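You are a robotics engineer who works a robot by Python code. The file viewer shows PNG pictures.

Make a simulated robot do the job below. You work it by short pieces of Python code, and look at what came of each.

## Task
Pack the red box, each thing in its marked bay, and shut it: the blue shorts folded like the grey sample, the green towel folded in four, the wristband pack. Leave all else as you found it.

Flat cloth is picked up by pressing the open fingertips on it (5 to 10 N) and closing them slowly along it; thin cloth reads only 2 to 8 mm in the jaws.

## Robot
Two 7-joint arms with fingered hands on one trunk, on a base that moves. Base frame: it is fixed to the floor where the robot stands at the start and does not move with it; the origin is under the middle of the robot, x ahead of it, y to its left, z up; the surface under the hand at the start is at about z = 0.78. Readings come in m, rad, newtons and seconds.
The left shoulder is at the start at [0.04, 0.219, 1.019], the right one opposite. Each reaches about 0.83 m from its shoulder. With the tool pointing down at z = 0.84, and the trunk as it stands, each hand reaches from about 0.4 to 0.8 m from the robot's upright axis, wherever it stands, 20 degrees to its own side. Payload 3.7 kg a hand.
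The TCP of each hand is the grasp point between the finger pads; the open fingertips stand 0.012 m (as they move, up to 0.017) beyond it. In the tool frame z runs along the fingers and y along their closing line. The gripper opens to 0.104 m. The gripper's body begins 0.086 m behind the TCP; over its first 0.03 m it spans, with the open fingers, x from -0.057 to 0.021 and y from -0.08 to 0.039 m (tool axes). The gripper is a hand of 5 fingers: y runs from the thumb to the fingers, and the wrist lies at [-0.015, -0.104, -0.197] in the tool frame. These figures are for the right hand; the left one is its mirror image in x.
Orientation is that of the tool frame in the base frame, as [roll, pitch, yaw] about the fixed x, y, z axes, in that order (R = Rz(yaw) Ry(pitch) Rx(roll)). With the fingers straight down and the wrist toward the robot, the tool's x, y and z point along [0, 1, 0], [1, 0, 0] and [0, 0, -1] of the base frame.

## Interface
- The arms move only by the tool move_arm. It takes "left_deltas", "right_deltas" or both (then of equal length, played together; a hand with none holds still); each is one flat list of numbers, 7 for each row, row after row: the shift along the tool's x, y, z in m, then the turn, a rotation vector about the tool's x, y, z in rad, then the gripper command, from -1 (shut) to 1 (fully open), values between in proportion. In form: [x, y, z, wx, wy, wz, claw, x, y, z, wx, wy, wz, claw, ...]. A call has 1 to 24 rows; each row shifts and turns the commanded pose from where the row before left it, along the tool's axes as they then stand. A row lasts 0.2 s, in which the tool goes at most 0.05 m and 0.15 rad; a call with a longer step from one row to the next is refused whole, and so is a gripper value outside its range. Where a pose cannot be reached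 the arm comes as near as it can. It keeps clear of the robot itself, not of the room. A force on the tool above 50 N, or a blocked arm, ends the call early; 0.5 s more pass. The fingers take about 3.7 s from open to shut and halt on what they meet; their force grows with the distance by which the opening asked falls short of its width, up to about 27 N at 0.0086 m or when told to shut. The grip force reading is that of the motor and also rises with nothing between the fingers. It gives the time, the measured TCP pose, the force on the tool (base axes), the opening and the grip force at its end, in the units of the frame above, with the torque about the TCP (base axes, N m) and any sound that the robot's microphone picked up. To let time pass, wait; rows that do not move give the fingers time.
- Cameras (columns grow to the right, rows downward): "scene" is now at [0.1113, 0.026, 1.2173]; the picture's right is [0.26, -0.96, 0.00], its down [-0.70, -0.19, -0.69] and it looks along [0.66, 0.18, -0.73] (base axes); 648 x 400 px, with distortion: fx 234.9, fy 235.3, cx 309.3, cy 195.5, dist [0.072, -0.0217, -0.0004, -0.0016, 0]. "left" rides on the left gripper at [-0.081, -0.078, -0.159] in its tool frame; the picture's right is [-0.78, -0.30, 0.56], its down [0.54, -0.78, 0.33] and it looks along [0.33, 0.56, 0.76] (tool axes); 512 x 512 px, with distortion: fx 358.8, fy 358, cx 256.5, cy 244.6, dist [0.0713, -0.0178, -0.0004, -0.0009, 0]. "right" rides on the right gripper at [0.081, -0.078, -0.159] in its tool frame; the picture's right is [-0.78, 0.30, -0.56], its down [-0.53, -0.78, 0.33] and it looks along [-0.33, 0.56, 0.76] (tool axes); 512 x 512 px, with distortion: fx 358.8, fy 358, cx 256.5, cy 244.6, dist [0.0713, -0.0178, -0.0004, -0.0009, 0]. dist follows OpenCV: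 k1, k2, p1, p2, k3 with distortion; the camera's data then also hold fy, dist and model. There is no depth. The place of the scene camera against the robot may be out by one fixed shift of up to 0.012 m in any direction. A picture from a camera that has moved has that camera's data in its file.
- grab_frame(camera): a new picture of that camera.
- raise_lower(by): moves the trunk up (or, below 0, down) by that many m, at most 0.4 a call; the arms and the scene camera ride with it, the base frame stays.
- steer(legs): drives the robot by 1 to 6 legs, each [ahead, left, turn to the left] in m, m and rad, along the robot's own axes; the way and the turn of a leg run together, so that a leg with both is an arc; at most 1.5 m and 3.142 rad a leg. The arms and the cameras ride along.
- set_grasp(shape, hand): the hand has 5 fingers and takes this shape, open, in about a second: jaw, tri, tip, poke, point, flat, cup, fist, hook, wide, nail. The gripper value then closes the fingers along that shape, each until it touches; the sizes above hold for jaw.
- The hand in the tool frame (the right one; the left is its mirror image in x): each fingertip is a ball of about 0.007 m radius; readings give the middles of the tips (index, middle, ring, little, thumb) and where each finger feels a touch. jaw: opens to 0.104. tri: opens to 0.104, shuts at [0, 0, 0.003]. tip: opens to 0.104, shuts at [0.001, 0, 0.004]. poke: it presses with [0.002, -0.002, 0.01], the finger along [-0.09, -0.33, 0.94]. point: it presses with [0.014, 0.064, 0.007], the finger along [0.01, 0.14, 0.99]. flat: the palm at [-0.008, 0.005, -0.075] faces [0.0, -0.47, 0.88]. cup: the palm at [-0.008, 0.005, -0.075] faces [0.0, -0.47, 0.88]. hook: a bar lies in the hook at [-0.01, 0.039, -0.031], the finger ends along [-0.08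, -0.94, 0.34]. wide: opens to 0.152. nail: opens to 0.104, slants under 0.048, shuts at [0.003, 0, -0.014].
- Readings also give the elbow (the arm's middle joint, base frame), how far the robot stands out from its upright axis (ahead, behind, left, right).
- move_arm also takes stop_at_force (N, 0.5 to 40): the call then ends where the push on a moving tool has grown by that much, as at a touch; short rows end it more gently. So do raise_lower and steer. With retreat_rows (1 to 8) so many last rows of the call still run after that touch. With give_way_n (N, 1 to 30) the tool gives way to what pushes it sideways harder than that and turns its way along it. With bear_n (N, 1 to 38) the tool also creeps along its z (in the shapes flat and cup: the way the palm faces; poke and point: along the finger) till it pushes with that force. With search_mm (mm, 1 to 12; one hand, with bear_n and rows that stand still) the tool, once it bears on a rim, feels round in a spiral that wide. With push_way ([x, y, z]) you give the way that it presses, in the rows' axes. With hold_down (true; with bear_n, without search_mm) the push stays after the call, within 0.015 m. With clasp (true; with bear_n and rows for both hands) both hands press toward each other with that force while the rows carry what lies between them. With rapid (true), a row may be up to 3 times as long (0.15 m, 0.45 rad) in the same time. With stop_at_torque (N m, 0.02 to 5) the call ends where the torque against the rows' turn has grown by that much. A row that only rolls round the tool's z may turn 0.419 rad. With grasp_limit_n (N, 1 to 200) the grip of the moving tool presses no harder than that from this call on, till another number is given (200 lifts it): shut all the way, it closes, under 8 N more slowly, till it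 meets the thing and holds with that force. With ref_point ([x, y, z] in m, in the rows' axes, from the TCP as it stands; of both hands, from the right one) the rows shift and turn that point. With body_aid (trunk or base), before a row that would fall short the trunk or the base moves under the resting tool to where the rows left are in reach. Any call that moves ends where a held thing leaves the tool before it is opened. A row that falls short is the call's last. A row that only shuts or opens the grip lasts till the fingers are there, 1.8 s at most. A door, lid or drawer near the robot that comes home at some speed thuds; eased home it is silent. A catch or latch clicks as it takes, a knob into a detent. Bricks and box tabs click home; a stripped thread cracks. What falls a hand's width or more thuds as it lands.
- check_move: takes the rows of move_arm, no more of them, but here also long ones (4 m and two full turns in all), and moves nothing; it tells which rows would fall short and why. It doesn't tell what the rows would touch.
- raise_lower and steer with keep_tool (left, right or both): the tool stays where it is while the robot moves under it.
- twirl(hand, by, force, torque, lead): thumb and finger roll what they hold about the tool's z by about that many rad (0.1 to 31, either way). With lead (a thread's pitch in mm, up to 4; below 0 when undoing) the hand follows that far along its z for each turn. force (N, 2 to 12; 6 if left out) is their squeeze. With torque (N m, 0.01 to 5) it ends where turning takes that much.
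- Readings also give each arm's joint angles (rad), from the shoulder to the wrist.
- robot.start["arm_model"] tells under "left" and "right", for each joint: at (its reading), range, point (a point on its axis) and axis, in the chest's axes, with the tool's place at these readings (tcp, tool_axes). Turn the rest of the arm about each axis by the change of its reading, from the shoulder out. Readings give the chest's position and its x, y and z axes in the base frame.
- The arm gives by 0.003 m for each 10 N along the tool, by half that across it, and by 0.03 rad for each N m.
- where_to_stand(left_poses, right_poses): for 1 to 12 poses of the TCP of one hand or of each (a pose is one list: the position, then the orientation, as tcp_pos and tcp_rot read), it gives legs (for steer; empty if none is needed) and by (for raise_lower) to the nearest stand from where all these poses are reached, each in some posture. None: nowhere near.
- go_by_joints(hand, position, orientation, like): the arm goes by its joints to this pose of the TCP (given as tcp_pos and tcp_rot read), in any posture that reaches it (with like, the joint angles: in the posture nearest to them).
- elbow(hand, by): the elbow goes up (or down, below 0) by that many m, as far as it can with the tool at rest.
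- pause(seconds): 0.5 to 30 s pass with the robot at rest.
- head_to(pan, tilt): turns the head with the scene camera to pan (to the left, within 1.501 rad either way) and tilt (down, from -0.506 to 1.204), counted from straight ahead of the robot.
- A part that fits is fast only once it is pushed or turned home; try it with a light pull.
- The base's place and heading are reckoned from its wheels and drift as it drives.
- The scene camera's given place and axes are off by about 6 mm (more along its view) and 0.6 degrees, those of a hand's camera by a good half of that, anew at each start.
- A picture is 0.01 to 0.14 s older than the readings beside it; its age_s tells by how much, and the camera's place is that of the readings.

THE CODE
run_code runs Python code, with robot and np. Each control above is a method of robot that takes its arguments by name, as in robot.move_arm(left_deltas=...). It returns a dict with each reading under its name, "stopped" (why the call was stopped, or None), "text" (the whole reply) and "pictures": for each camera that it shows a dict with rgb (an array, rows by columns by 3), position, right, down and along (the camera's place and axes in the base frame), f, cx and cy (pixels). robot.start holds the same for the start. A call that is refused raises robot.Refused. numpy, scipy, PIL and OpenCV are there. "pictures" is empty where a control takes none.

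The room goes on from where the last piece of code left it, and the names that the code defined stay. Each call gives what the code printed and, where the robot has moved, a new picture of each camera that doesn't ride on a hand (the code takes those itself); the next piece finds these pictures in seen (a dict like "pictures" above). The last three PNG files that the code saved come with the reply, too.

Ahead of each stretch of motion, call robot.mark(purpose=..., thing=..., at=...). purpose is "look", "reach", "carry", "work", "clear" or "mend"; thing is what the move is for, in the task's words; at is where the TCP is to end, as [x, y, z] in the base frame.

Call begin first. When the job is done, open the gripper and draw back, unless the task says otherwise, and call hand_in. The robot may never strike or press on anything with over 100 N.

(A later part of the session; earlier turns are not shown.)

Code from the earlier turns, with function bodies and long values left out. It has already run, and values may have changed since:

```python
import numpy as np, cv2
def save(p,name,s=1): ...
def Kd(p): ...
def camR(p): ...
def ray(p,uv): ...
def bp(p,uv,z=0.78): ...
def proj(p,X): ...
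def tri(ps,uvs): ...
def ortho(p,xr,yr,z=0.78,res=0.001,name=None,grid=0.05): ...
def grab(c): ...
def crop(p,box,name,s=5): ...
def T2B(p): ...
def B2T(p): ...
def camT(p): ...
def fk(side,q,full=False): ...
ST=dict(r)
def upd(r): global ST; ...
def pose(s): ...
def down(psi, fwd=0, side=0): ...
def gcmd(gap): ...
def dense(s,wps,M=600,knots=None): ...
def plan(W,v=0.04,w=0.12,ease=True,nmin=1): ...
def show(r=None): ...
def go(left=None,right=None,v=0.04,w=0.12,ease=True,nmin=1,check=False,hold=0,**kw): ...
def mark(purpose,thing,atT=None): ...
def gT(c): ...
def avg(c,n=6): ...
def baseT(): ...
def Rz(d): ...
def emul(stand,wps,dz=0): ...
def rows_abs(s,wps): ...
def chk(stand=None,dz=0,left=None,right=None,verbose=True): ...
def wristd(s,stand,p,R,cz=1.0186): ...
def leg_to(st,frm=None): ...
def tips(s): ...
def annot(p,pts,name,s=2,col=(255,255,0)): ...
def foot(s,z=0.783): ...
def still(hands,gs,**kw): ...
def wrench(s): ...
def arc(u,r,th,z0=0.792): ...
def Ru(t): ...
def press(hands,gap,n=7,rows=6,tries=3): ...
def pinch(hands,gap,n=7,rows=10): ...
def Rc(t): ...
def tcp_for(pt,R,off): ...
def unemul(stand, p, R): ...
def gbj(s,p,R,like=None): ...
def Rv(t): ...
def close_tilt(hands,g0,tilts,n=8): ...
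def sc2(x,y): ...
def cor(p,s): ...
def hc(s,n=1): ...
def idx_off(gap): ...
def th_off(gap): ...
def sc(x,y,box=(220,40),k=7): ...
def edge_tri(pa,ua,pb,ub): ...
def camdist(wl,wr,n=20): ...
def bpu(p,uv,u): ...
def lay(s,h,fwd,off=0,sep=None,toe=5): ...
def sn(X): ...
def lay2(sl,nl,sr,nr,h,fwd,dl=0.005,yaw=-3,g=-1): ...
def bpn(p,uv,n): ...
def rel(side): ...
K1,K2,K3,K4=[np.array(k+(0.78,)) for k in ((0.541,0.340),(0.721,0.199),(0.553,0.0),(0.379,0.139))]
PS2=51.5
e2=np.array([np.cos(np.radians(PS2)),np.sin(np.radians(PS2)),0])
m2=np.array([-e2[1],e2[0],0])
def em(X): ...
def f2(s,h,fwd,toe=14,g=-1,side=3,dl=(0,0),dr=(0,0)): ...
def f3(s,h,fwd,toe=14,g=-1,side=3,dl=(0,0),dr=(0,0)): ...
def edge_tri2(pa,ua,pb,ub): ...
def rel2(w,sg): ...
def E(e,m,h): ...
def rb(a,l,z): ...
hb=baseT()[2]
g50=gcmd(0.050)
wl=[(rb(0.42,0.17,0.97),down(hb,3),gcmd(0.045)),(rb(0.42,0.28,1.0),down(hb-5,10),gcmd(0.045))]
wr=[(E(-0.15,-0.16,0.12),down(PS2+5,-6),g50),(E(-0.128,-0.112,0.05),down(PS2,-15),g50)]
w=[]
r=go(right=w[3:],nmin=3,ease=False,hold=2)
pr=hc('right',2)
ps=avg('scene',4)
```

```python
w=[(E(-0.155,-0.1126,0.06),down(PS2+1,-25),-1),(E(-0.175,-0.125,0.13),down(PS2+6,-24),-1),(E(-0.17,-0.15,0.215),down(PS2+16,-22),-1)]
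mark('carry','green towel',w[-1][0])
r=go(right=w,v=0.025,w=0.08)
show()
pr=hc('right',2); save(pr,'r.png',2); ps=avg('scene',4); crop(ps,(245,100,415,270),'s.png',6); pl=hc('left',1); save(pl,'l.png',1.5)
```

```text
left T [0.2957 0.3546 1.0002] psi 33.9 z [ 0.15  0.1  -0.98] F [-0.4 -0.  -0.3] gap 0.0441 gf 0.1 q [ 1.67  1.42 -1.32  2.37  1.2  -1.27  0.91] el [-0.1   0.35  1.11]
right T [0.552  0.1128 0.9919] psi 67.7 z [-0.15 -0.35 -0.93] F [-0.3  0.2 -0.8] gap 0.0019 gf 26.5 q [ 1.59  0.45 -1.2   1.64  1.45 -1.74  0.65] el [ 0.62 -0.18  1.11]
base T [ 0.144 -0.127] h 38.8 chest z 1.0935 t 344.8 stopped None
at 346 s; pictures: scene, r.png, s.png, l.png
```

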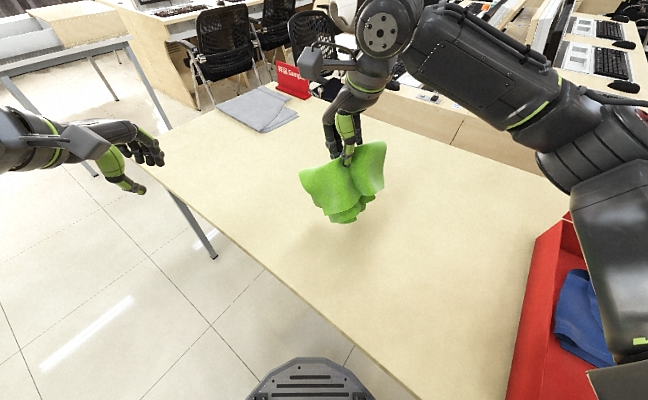

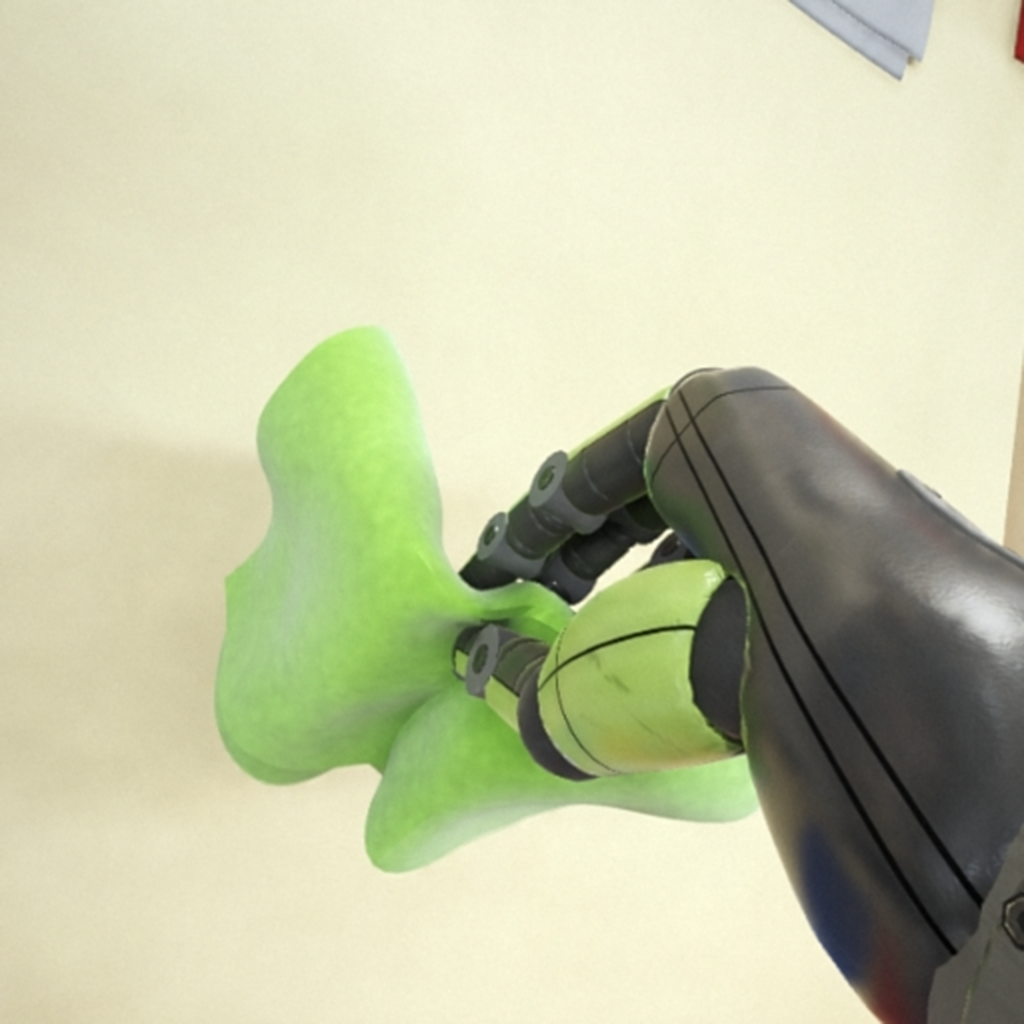

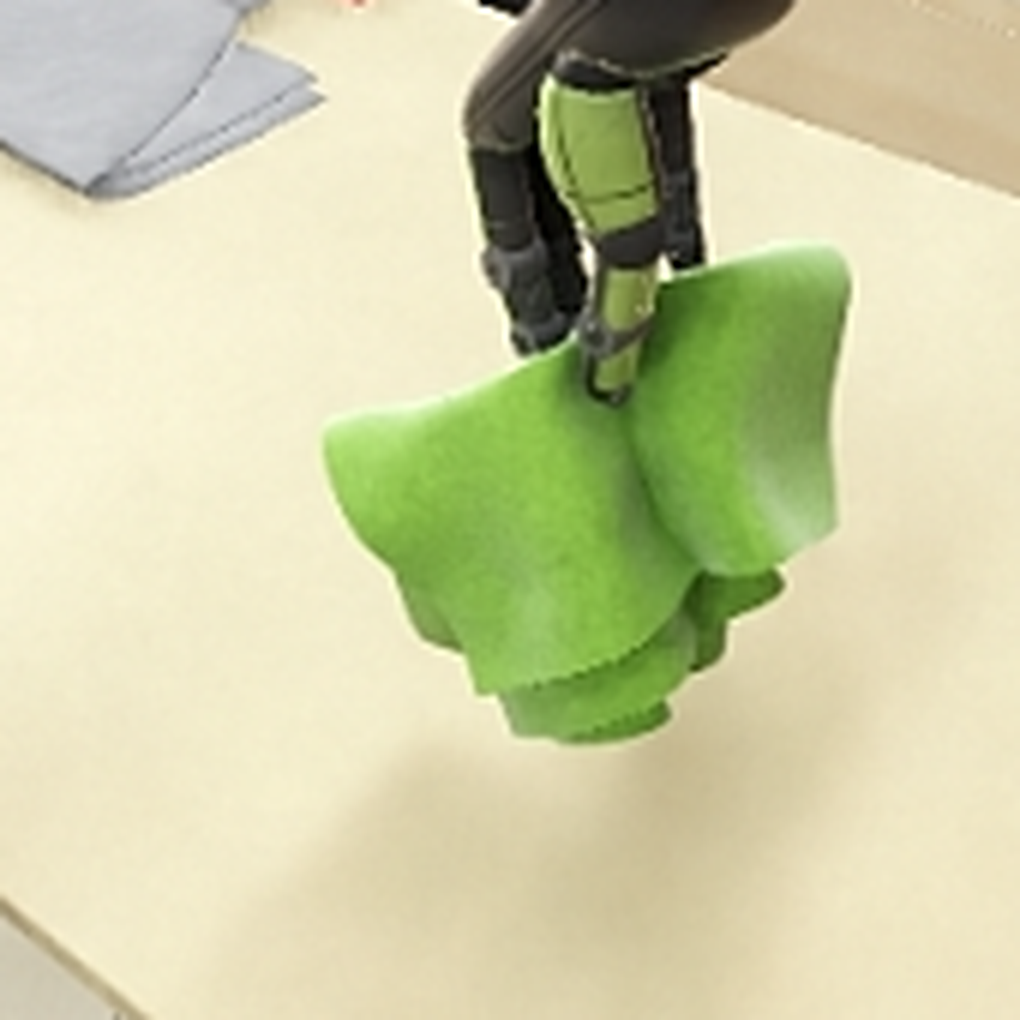

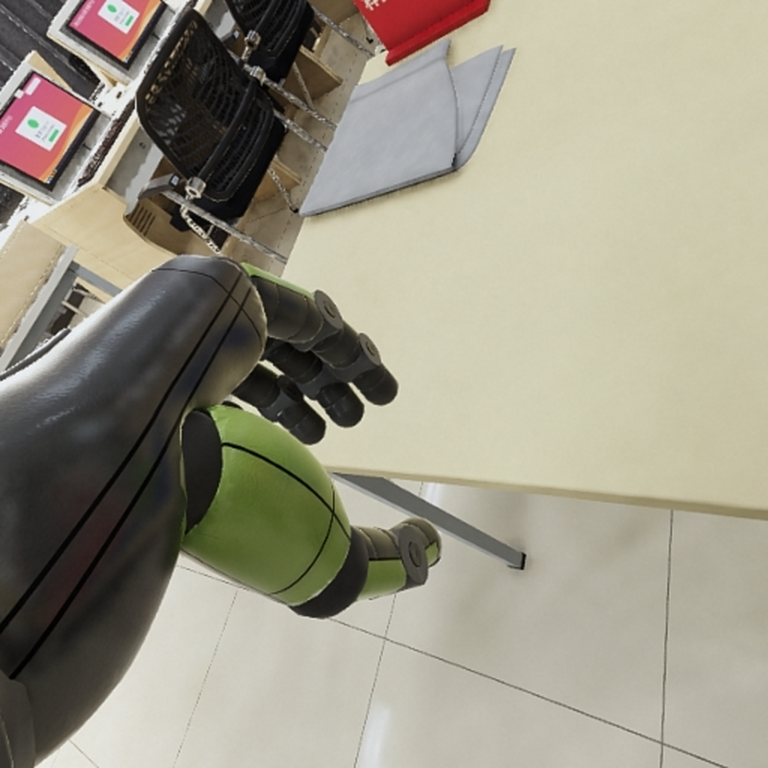

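```python
st=(0.08,-0.66,5)
hb=baseT()[2]
carry=(rb(0.46,-0.27,1.04),down(hb+85,-20),-1)
P=[((0.55,-0.94,0.93),down(92,-24)),((0.55,-0.87,0.885),down(92,-28)),((0.55,-0.81,0.85),down(92,-28)),((0.55,-0.78,0.81),down(92,-25)),((0.55,-0.725,0.80),down(92,-18))]
r=go(right=[carry],check=True)
c_em=(Rz(st[2])@np.array([0.46,-0.27,0])+[st[0],st[1],1.04],down(st[2]+85,-20))
chk(st,right=[c_em]+P)
print(carry[0],c_em[0],leg_to(st))
```

```text
11 rows; every row is in reach
right fingertips at the last pose, as now bent (base frame): [[0.654, 0.1, 1.032], [0.667, 0.113, 1.032], [0.682, 0.121, 1.039], [0.689, 0.136, 1.052], [0.67, 0.094, 1.041]]
(0.08, -0.66, 5) every row is in reach
[ 0.67163769 -0.04939592  1.04      ] [ 0.56178161 -0.88888093  1.04      ] [-0.26182379685070006, -0.4774946174942297, -0.5897335374002836]
at 346 s; pictures: scene
```

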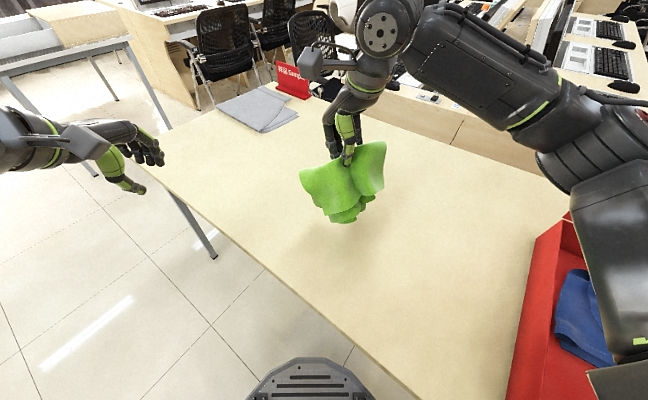

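```python
carry=(rb(0.45,-0.26,1.04),down(hb+85,-20),-1)
mark('carry','green towel',(0.55,-0.88,1.04))
go(right=[carry],v=0.03,w=0.12)
upd(robot.steer(legs=[leg_to(st)]))
mark('look','green towel')
upd(robot.head_to(pan=-0.28,tilt=0.85))
show()
ps=avg('scene',4); save(ps,'s.png',2); pr=hc('right',2); save(pr,'r.png',2)
```

```text
left T [ 0.4806 -0.3408  1.0002] psi 0.7 z [ 0.17 -0.   -0.98] F [-0.4  0.2 -0.7] gap 0.0441 gf 0.1 q [ 1.71  1.42 -1.36  2.36  1.2  -1.26  0.91] el [ 0.14 -0.12  1.11]
right T [ 0.5622 -0.8756  1.0406] psi 90.6 z [ 0.01 -0.34 -0.94] F [ 0.   0.5 -0.5] gap 0.0008 gf 27.2 q [ 1.65  0.88 -1.13  1.6   1.84 -1.85 -0.66] el [ 0.39 -1.08  1.12]
base T [ 0.091 -0.662] h 6.0 chest z 1.093 t 353.7 stopped None
at 355 s; pictures: scene, s.png, r.png
```

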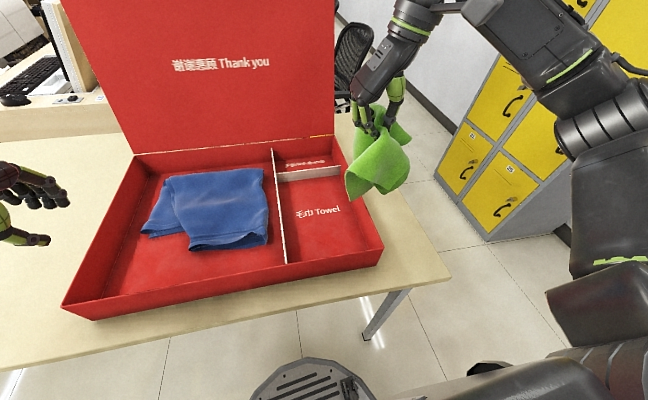

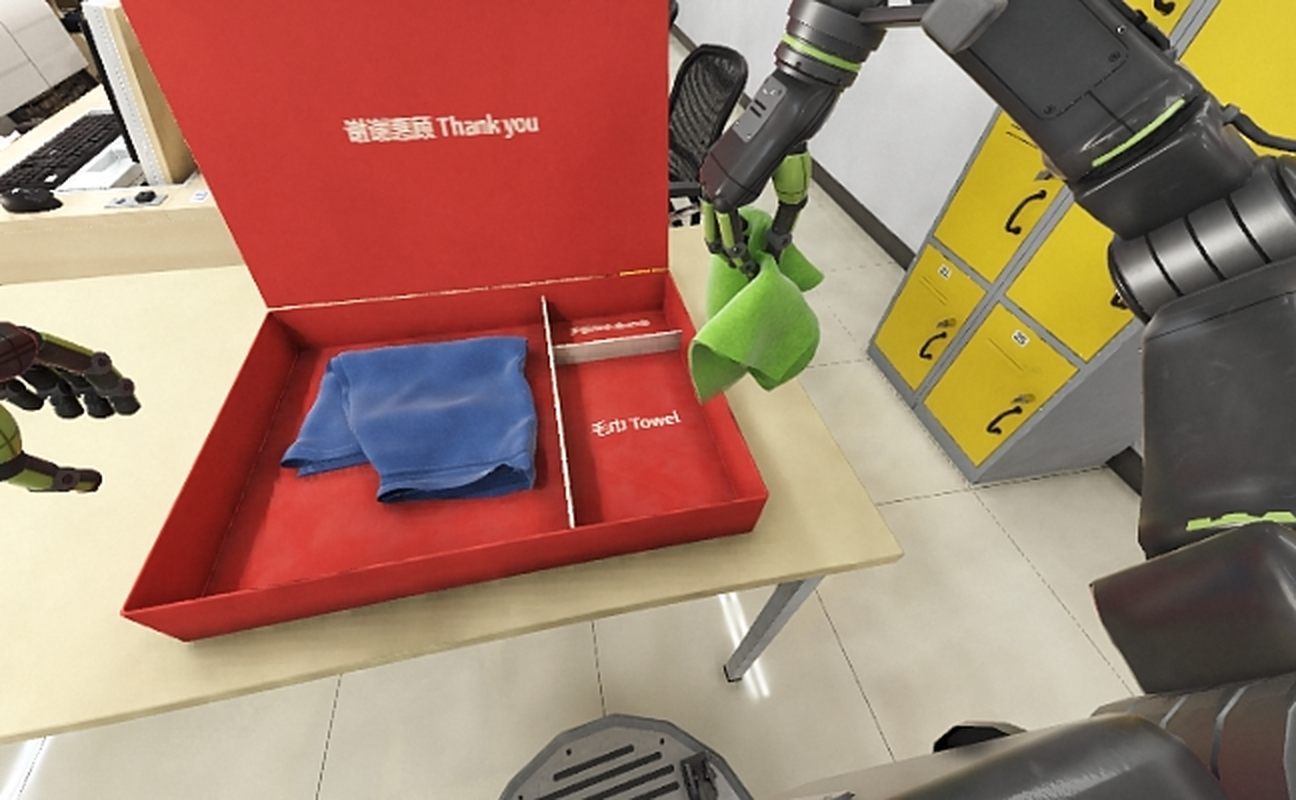

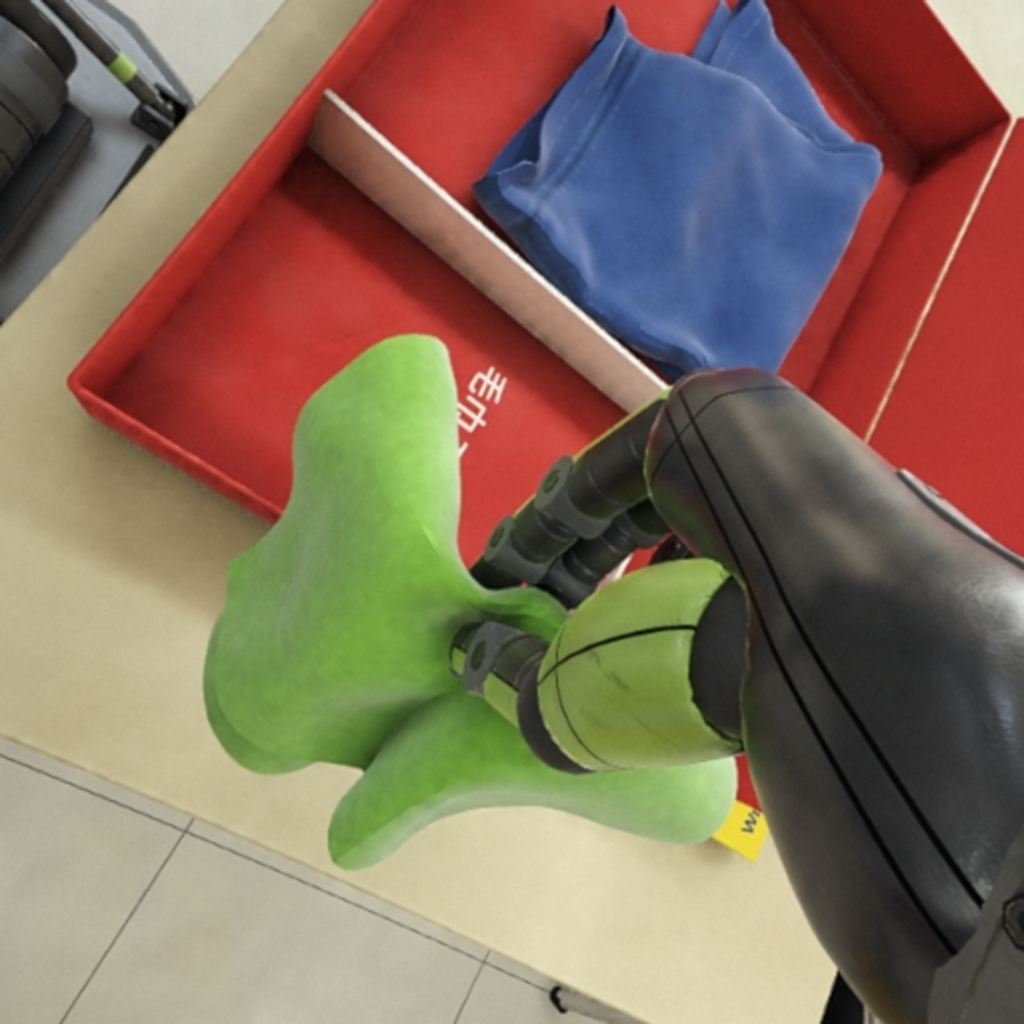

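```python
ps=avg('scene',6); crop(ps,(325,85,435,215),'s.png',8)
print('scene rim',bp(ps,[(383.5,247),(334,136),(61,306),(134,155)],0.856).round(3))
print('scene divider',bp(ps,[(287,263),(271.5,149)],0.84).round(3),'cross',bp(ps,[(278,173),(340,165.5)],0.82).round(3))
print('R rim',bp(pr,[(34,191),(135,261),(504,60)],0.856).round(3),'div',bp(pr,[(164,46),(332,193)],0.84).round(3))
print('tri corner',tri([ps,pr],[(383.5,247),(34,191)]),tri([ps,pr],[(134,155),(504,60)]))
print('yellow',bp(pr,[(378,430),(358,421),(368,401),(384,408)],0.79).round(3))
crop(pr,(330,370,420,460),'r.png',8)
```

```text
scene rim [[ 0.412 -0.865  0.856]
 [ 0.807 -0.861  0.856]
 [ 0.409 -0.291  0.856]
 [ 0.809 -0.29   0.856]]
scene divider [[ 0.42  -0.667  0.84 ]
 [ 0.797 -0.663  0.84 ]] cross [[ 0.709 -0.673  0.82 ]
 [ 0.709 -0.858  0.82 ]]
R rim [[ 0.415 -0.861  0.856]
 [ 0.516 -0.869  0.856]
 [ 0.828 -0.293  0.856]] div [[ 0.422 -0.663  0.84 ]
 [ 0.676 -0.666  0.84 ]]
tri corner (array([ 0.4137119 , -0.86303426,  0.85658491]), [0.00257643908972118, 0.002576439089721321]) (array([ 0.83933278, -0.27065273,  0.83878067]), [0.0037745391484056917, 0.0037745391484058943])
yellow [[ 0.951 -0.893  0.79 ]
 [ 0.91  -0.896  0.79 ]
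 [ 0.913 -0.865  0.79 ]
 [ 0.947 -0.861  0.79 ]]
at 356 s; pictures: s.png, r.png
```

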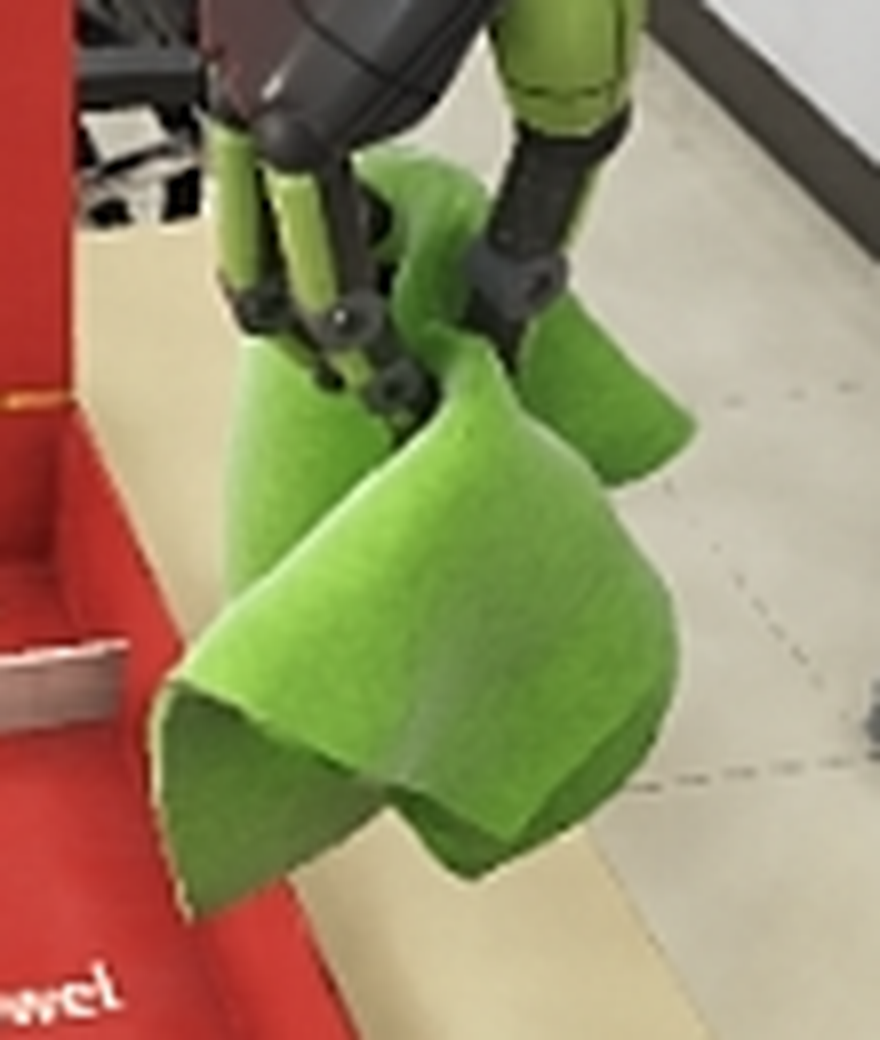

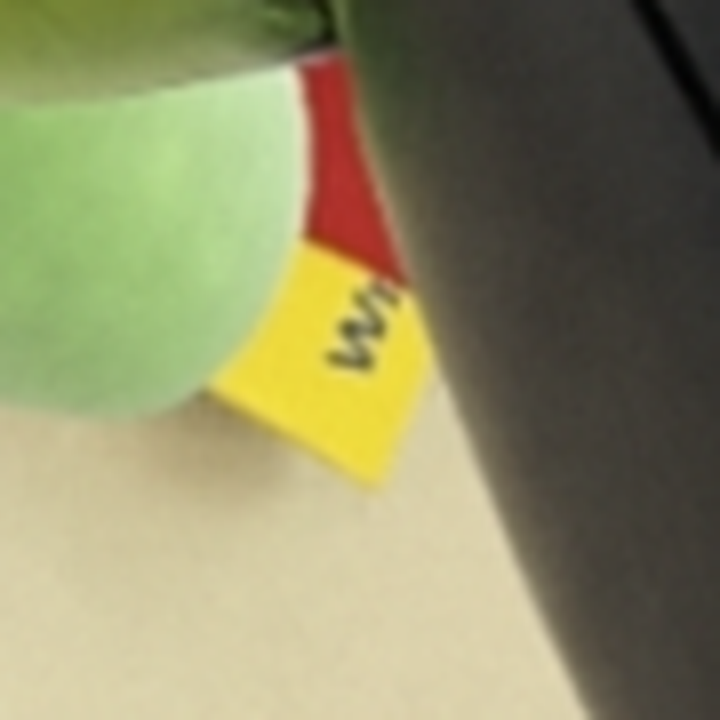

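```python
U=0.562
w=[((U,-0.93,1.0),down(91,-22),-1),((U,-0.945,0.95),down(92,-24),-1),((U,-0.88,0.922),down(92,-27),-1),((U,-0.825,0.885),down(92,-28),-1)]
r=go(right=w,check=True)
if 'every row is in reach' in r['text']:
    mark('carry','green towel',w[-1][0])
    go(right=w,v=0.018,w=0.08,stop_at_force=None) if False else go(right=w,v=0.018,w=0.08)
    show()
    ps=avg('scene',4); crop(ps,(260,110,420,280),'s.png',6); pr=hc('right',2); save(pr,'r.png',2)
```

```text
10 rows; every row is in reach
right fingertips at the last pose, as now bent (base frame): [[0.723, -0.674, 0.875], [0.74, -0.671, 0.876], [0.756, -0.671, 0.883], [0.769, -0.66, 0.895], [0.73, -0.687, 0.886]]
left T [ 0.4804 -0.3406  1.0002] psi 0.7 z [ 0.17 -0.   -0.98] F [-0.5  0.1 -0.5] gap 0.0441 gf 0.1 q [ 1.71  1.42 -1.36  2.36  1.2  -1.26  0.91] el [ 0.14 -0.12  1.11]
right T [ 0.5617 -0.8244  0.8855] psi 92.1 z [ 0.02 -0.47 -0.88] F [ 0.1 -0.2  0.8] gap 0.0008 gf 27.3 q [ 1.39  0.79 -1.28  1.74  1.56 -1.62 -0.57] el [ 0.41 -1.06  1.06]
base T [ 0.091 -0.662] h 6.0 chest z 1.0932 t 360.7 stopped None
at 361 s; pictures: scene, s.png, r.png
```

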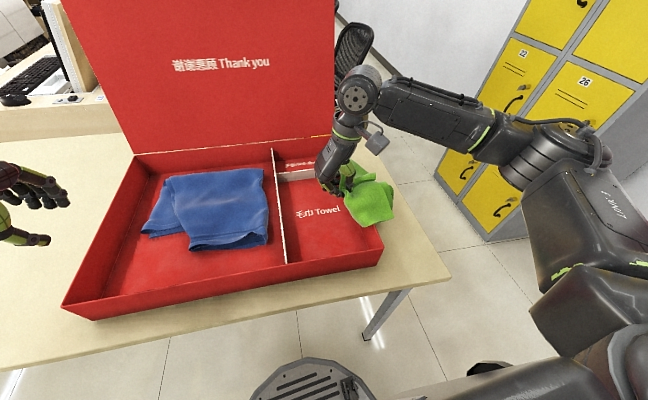

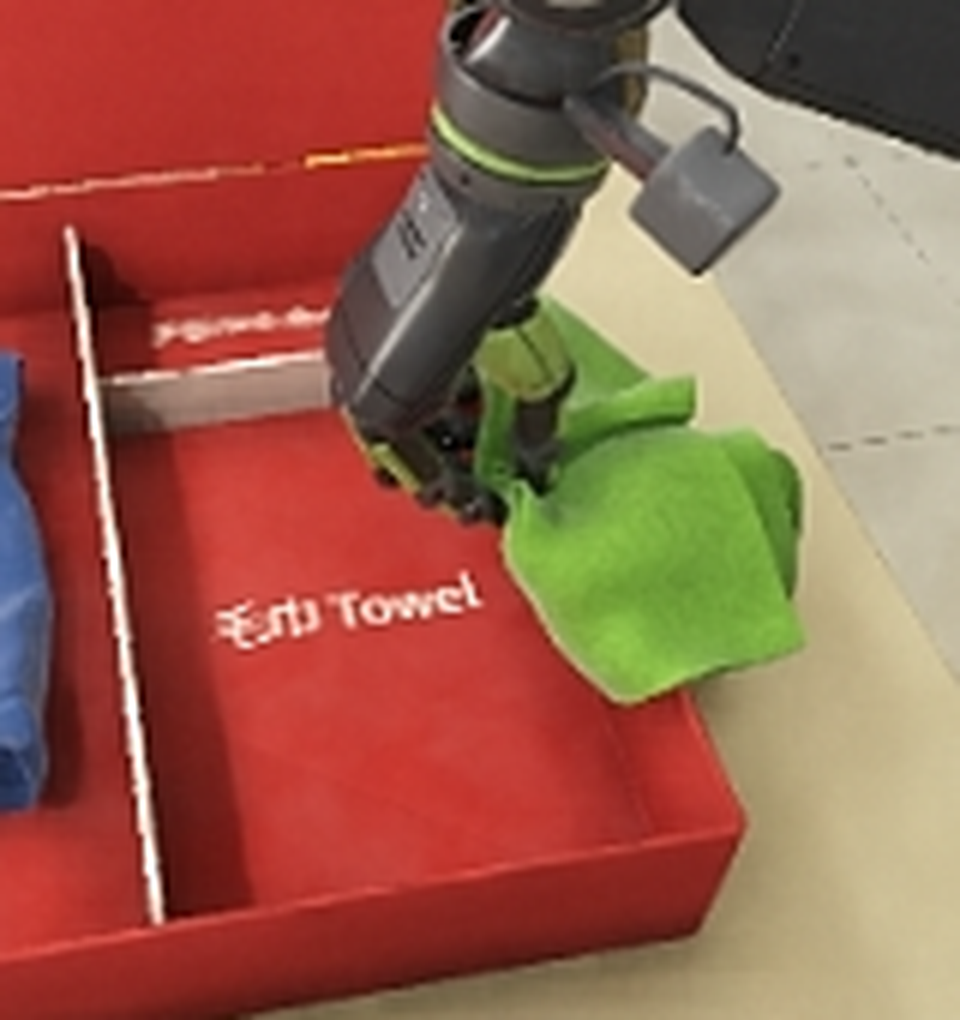

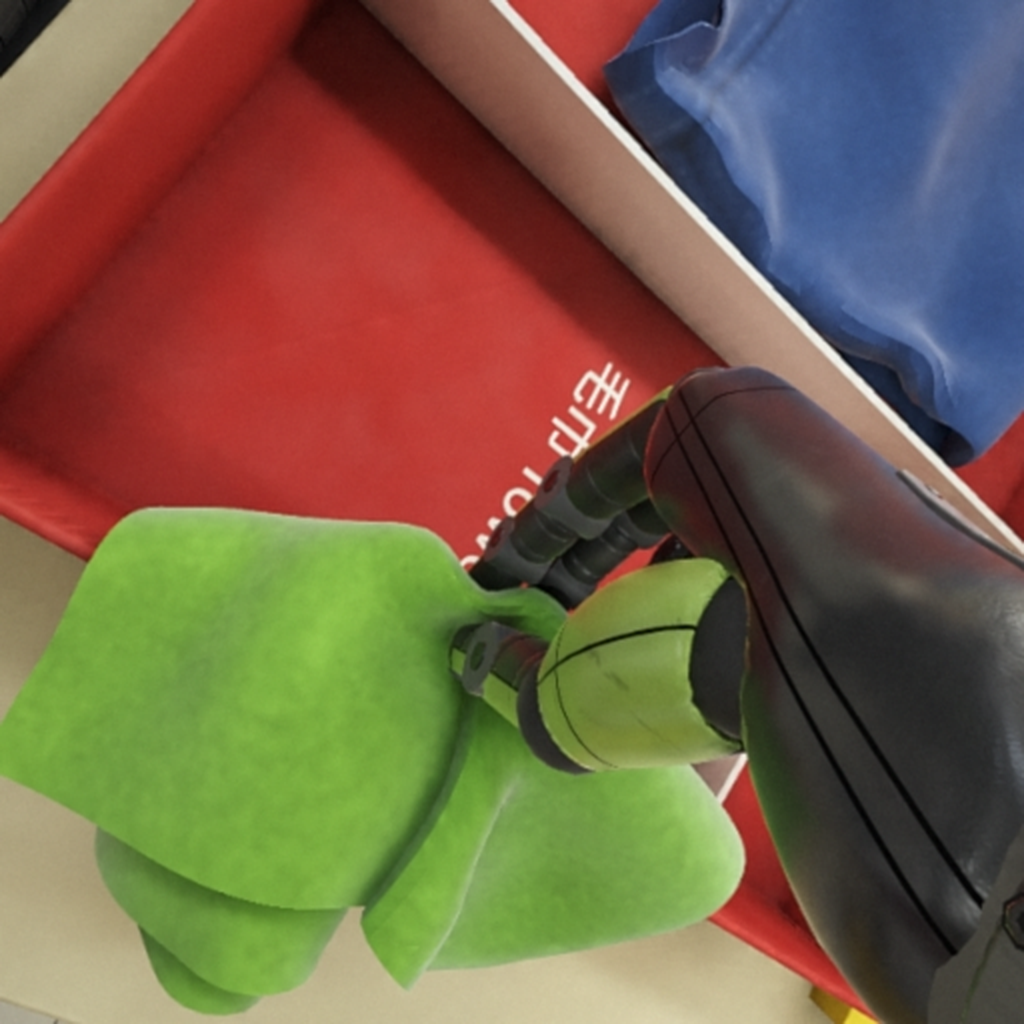

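```python
w=[((U,-0.818,0.85),down(92,-24),-1),((U,-0.806,0.806),down(92,-18),-1)]
mark('carry','green towel',w[-1][0])
go(right=w,v=0.014,w=0.08)
show()
ps=avg('scene',4); crop(ps,(260,110,420,280),'s.png',6); pr=hc('right',2); save(pr,'r.png',2)
```

```text
left T [ 0.4799 -0.3407  1.0005] psi 0.7 z [ 0.18  0.   -0.98] F [-0.2 -0.1 -0.5] gap 0.0441 gf 0.1 q [ 1.71  1.42 -1.36  2.36  1.2  -1.26  0.91] el [ 0.14 -0.12  1.11]
right T [ 0.5624 -0.8062  0.8069] psi 92.1 z [ 0.01 -0.31 -0.95] F [-0.4 -1.2  4.6] gap 0.0006 gf 27.0 q [ 1.22  0.83 -1.29  1.72  1.54 -1.35 -0.67] el [ 0.39 -1.07  1.02]
base T [ 0.091 -0.662] h 6.0 chest z 1.0931 t 363.3 stopped None
at 363 s; pictures: scene, s.png, r.png
```

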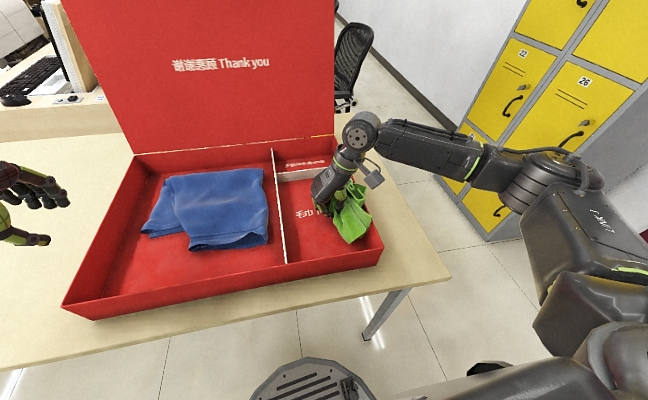

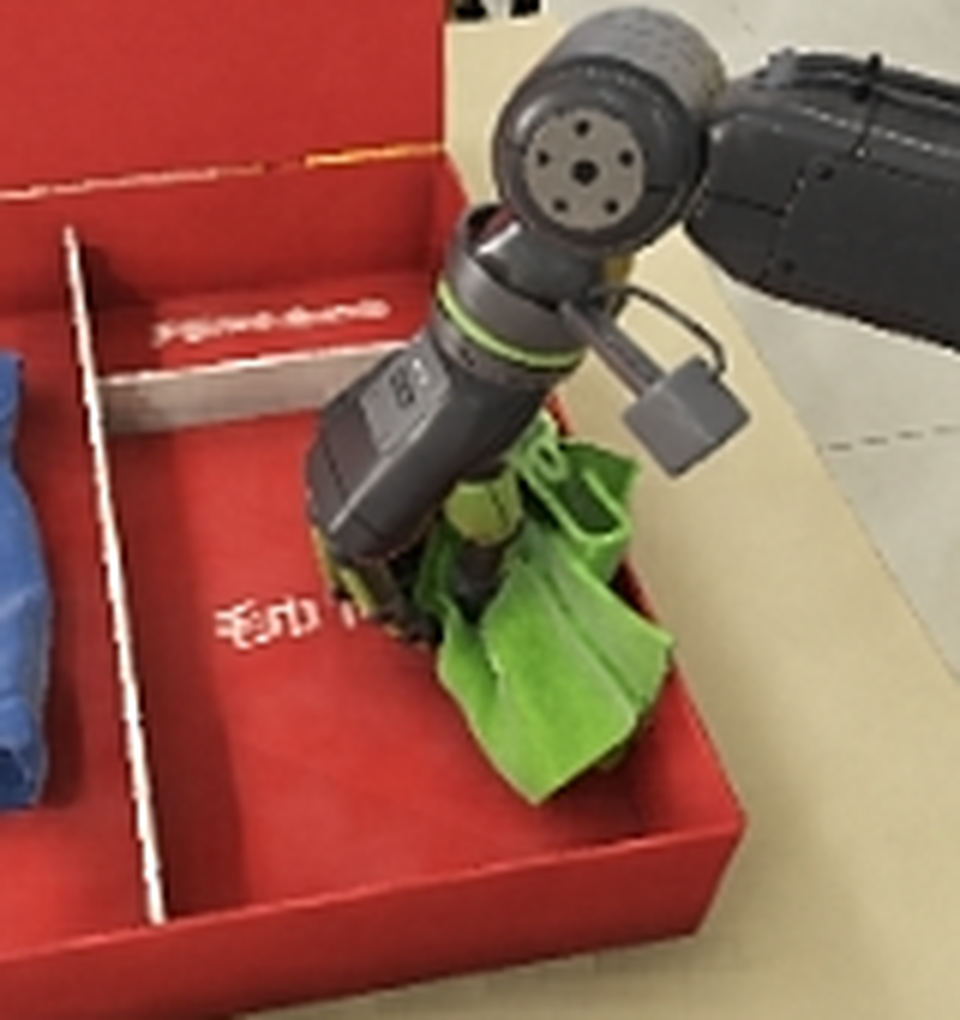

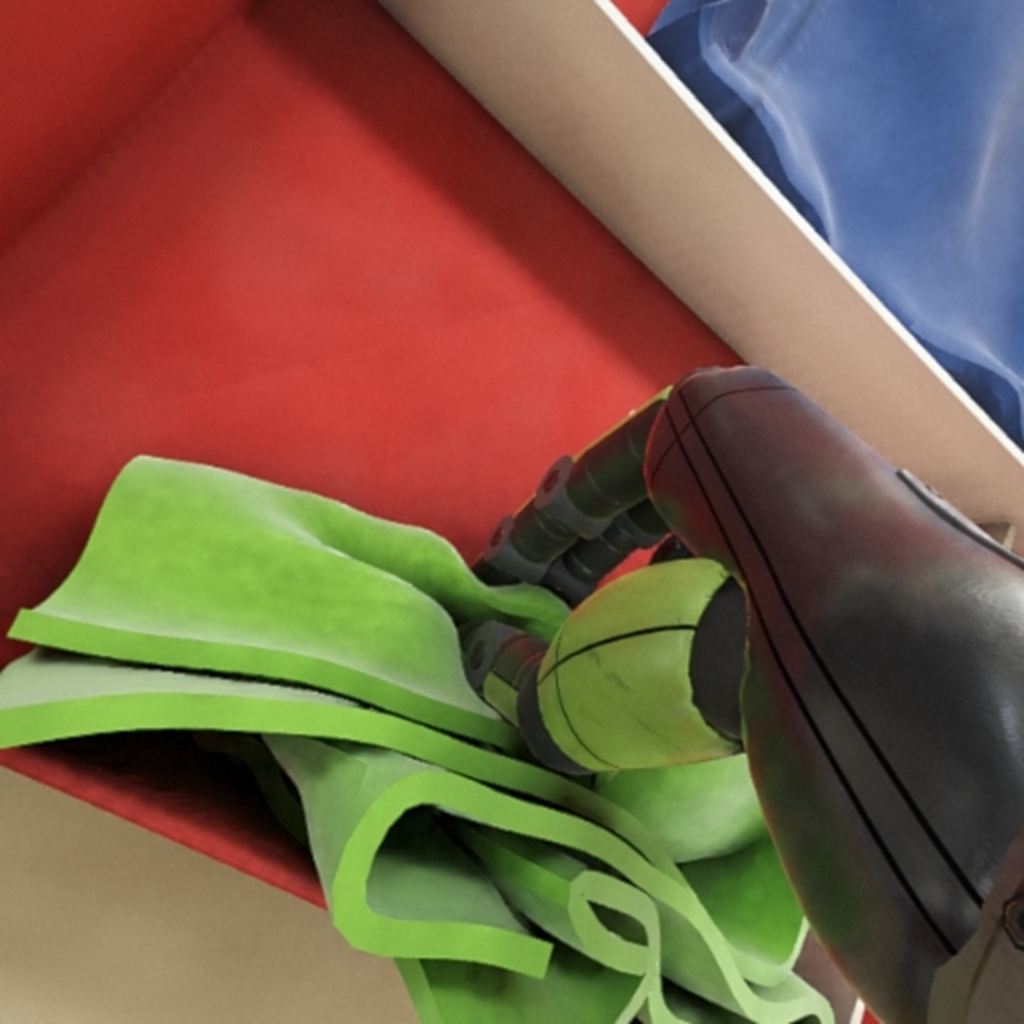

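```python
w=[((U,-0.785,0.84),down(92,-16),-1),((0.575,-0.76,0.92),down(92,-12),-1),((0.59,-0.745,0.99),down(92,-8),-1)]
wl=[((0.46,-0.39,1.01),down(-20,5),gcmd(0.045)),((0.44,-0.48,1.03),down(-50,2),gcmd(0.045)),((0.43,-0.56,1.04),down(-75,0),gcmd(0.045))]
r=go(left=wl,right=w,check=True)
if 'every row is in reach' in r['text']:
    mark('mend','green towel',w[-1][0])
    go(left=wl,right=w,v=0.025,w=0.12)
    show()
    ps=avg('scene',4); crop(ps,(220,70,400,250),'s.png',5.5); pr=hc('right',2); save(pr,'r.png',2); pl=hc('left',2); save(pl,'l.png',2)
```

```text
14 rows; every row is in reach
left fingertips at the last pose, as now bent (base frame): [[0.552, -0.479, 1.036], [0.567, -0.472, 1.036], [0.582, -0.464, 1.04], [0.596, -0.459, 1.052], [0.53, -0.423, 1.037]]
right fingertips at the last pose, as now bent (base frame): [[0.733, -0.586, 0.982], [0.75, -0.585, 0.983], [0.766, -0.587, 0.987], [0.781, -0.58, 1.001], [0.74, -0.602, 0.988]]
left T [ 0.4306 -0.5588  1.0401] psi -75.0 z [-0.  0. -1.] F [-0.4  0.1 -0.2] gap 0.0441 gf 0.1 q [ 1.75  0.82 -1.24  2.1   1.95 -1.25 -0.05] el [ 0.31 -0.2   1.14]
right T [ 0.5902 -0.7454  0.9888] psi 92.0 z [ 0.   -0.14 -0.99] F [ 0.1  0.3 -0.5] gap 0.0004 gf 26.7 q [ 1.5   0.66 -1.12  1.54  1.8  -1.57 -0.6 ] el [ 0.43 -1.03  1.08]
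base T [ 0.091 -0.662] h 6.0 chest z 1.0919 t 367.3 stopped None
at 369 s; pictures: scene, s.png, r.png, l.png
```

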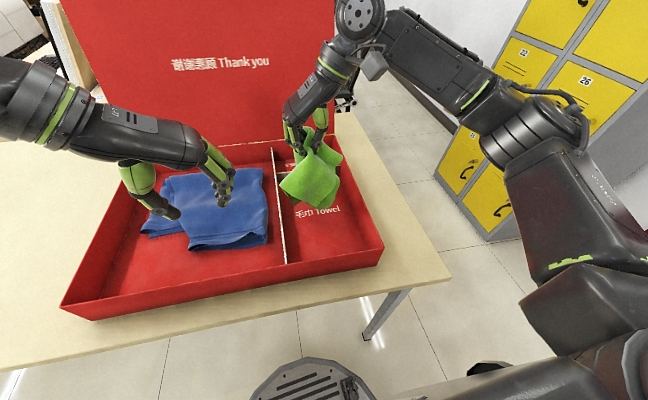

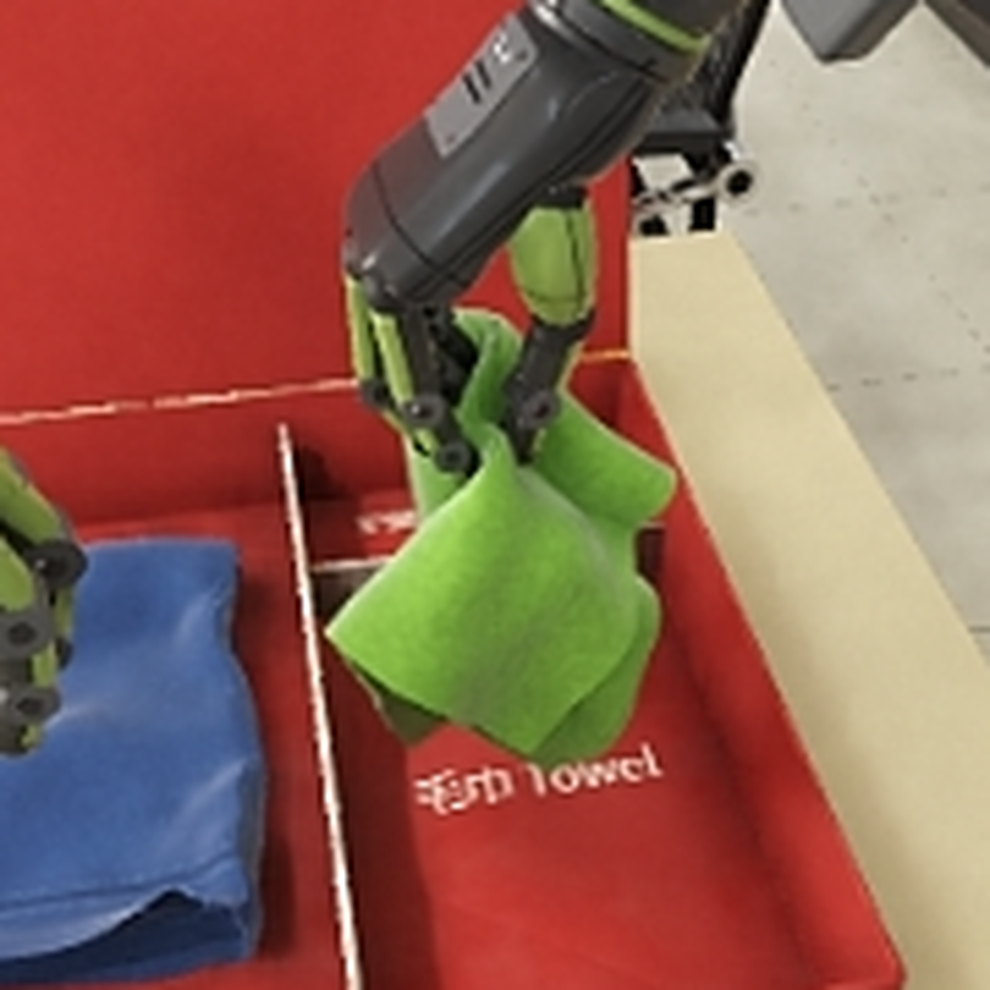

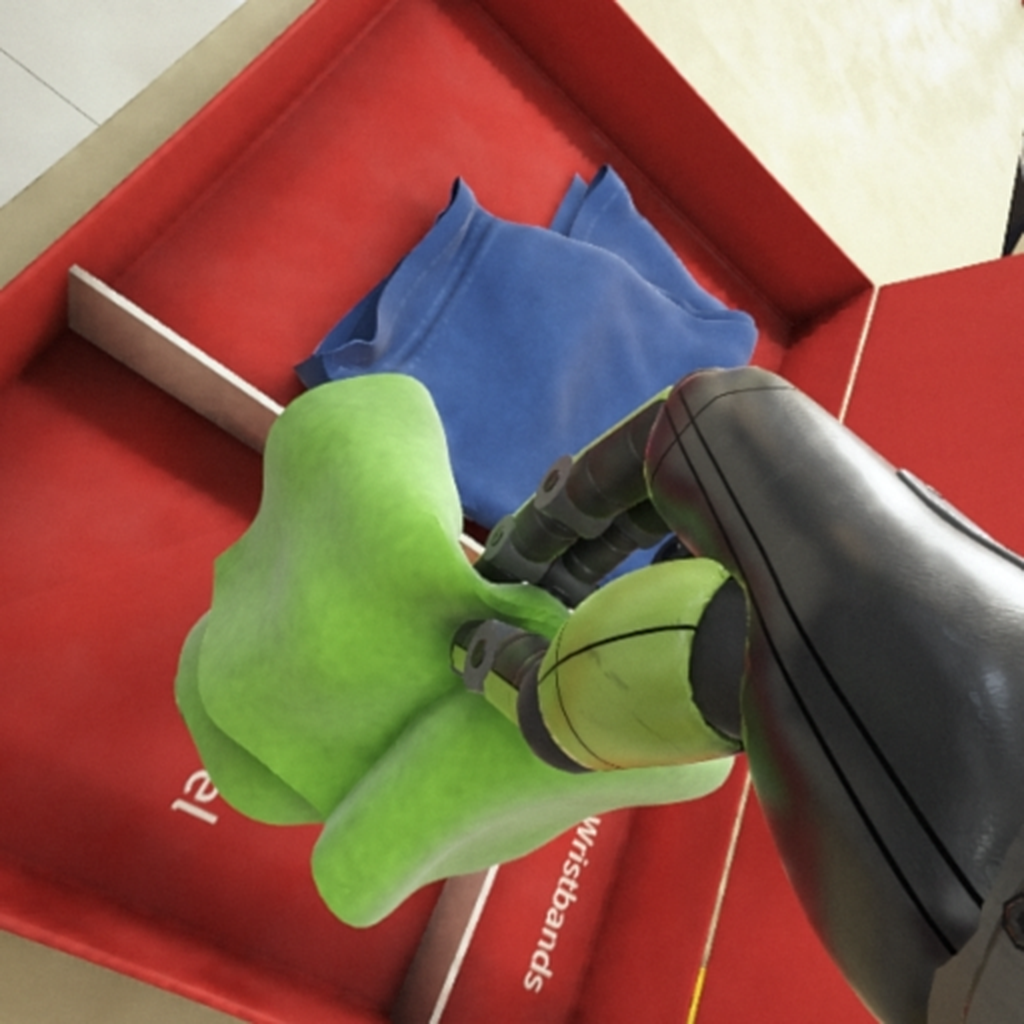

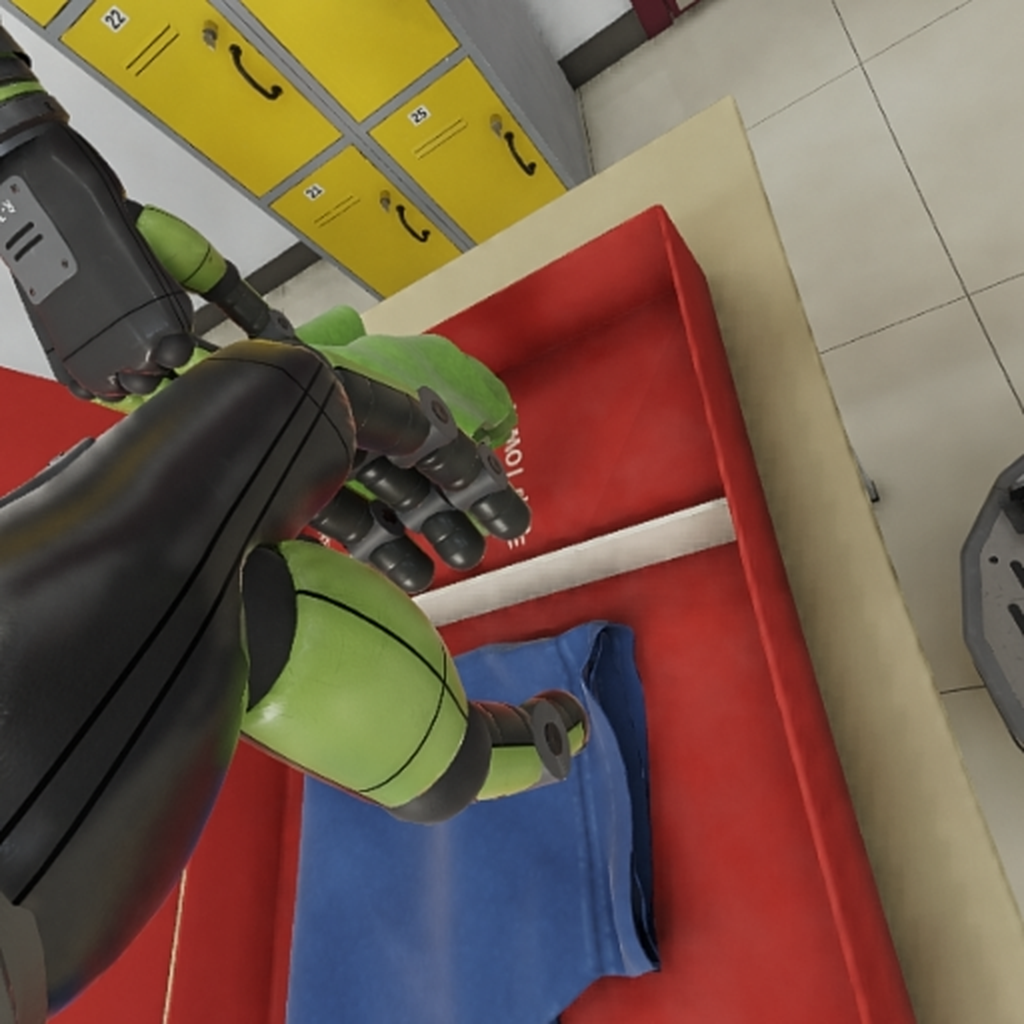

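```python
ps=avg('scene',8); pr=hc('right',3)
print(tips('right').round(3)); print(proj(ps,tips('right')).round(1)); print(proj(ps,tips('left')).round(1))
crop(ps,(270,120,350,215),'s.png',10)
annot(ps,np.r_[tips('right'),tips('left')],'s2.png',3)
```

```text
[[ 0.584 -0.733  0.982]
 [ 0.601 -0.735  0.982]
 [ 0.618 -0.742  0.988]
 [ 0.633 -0.738  1.001]
 [ 0.589 -0.751  0.987]]
[[305.1 152.6]
 [304.4 147.4]
 [306.5 139.9]
 [303.3 130.5]
 [312.8 148.1]]
[[218.4 201.4]
 [217.5 192.8]
 [213.5 183. ]
 [210.2 170.7]
 [170.8 212. ]]
at 369 s; pictures: s.png, s2.png
```

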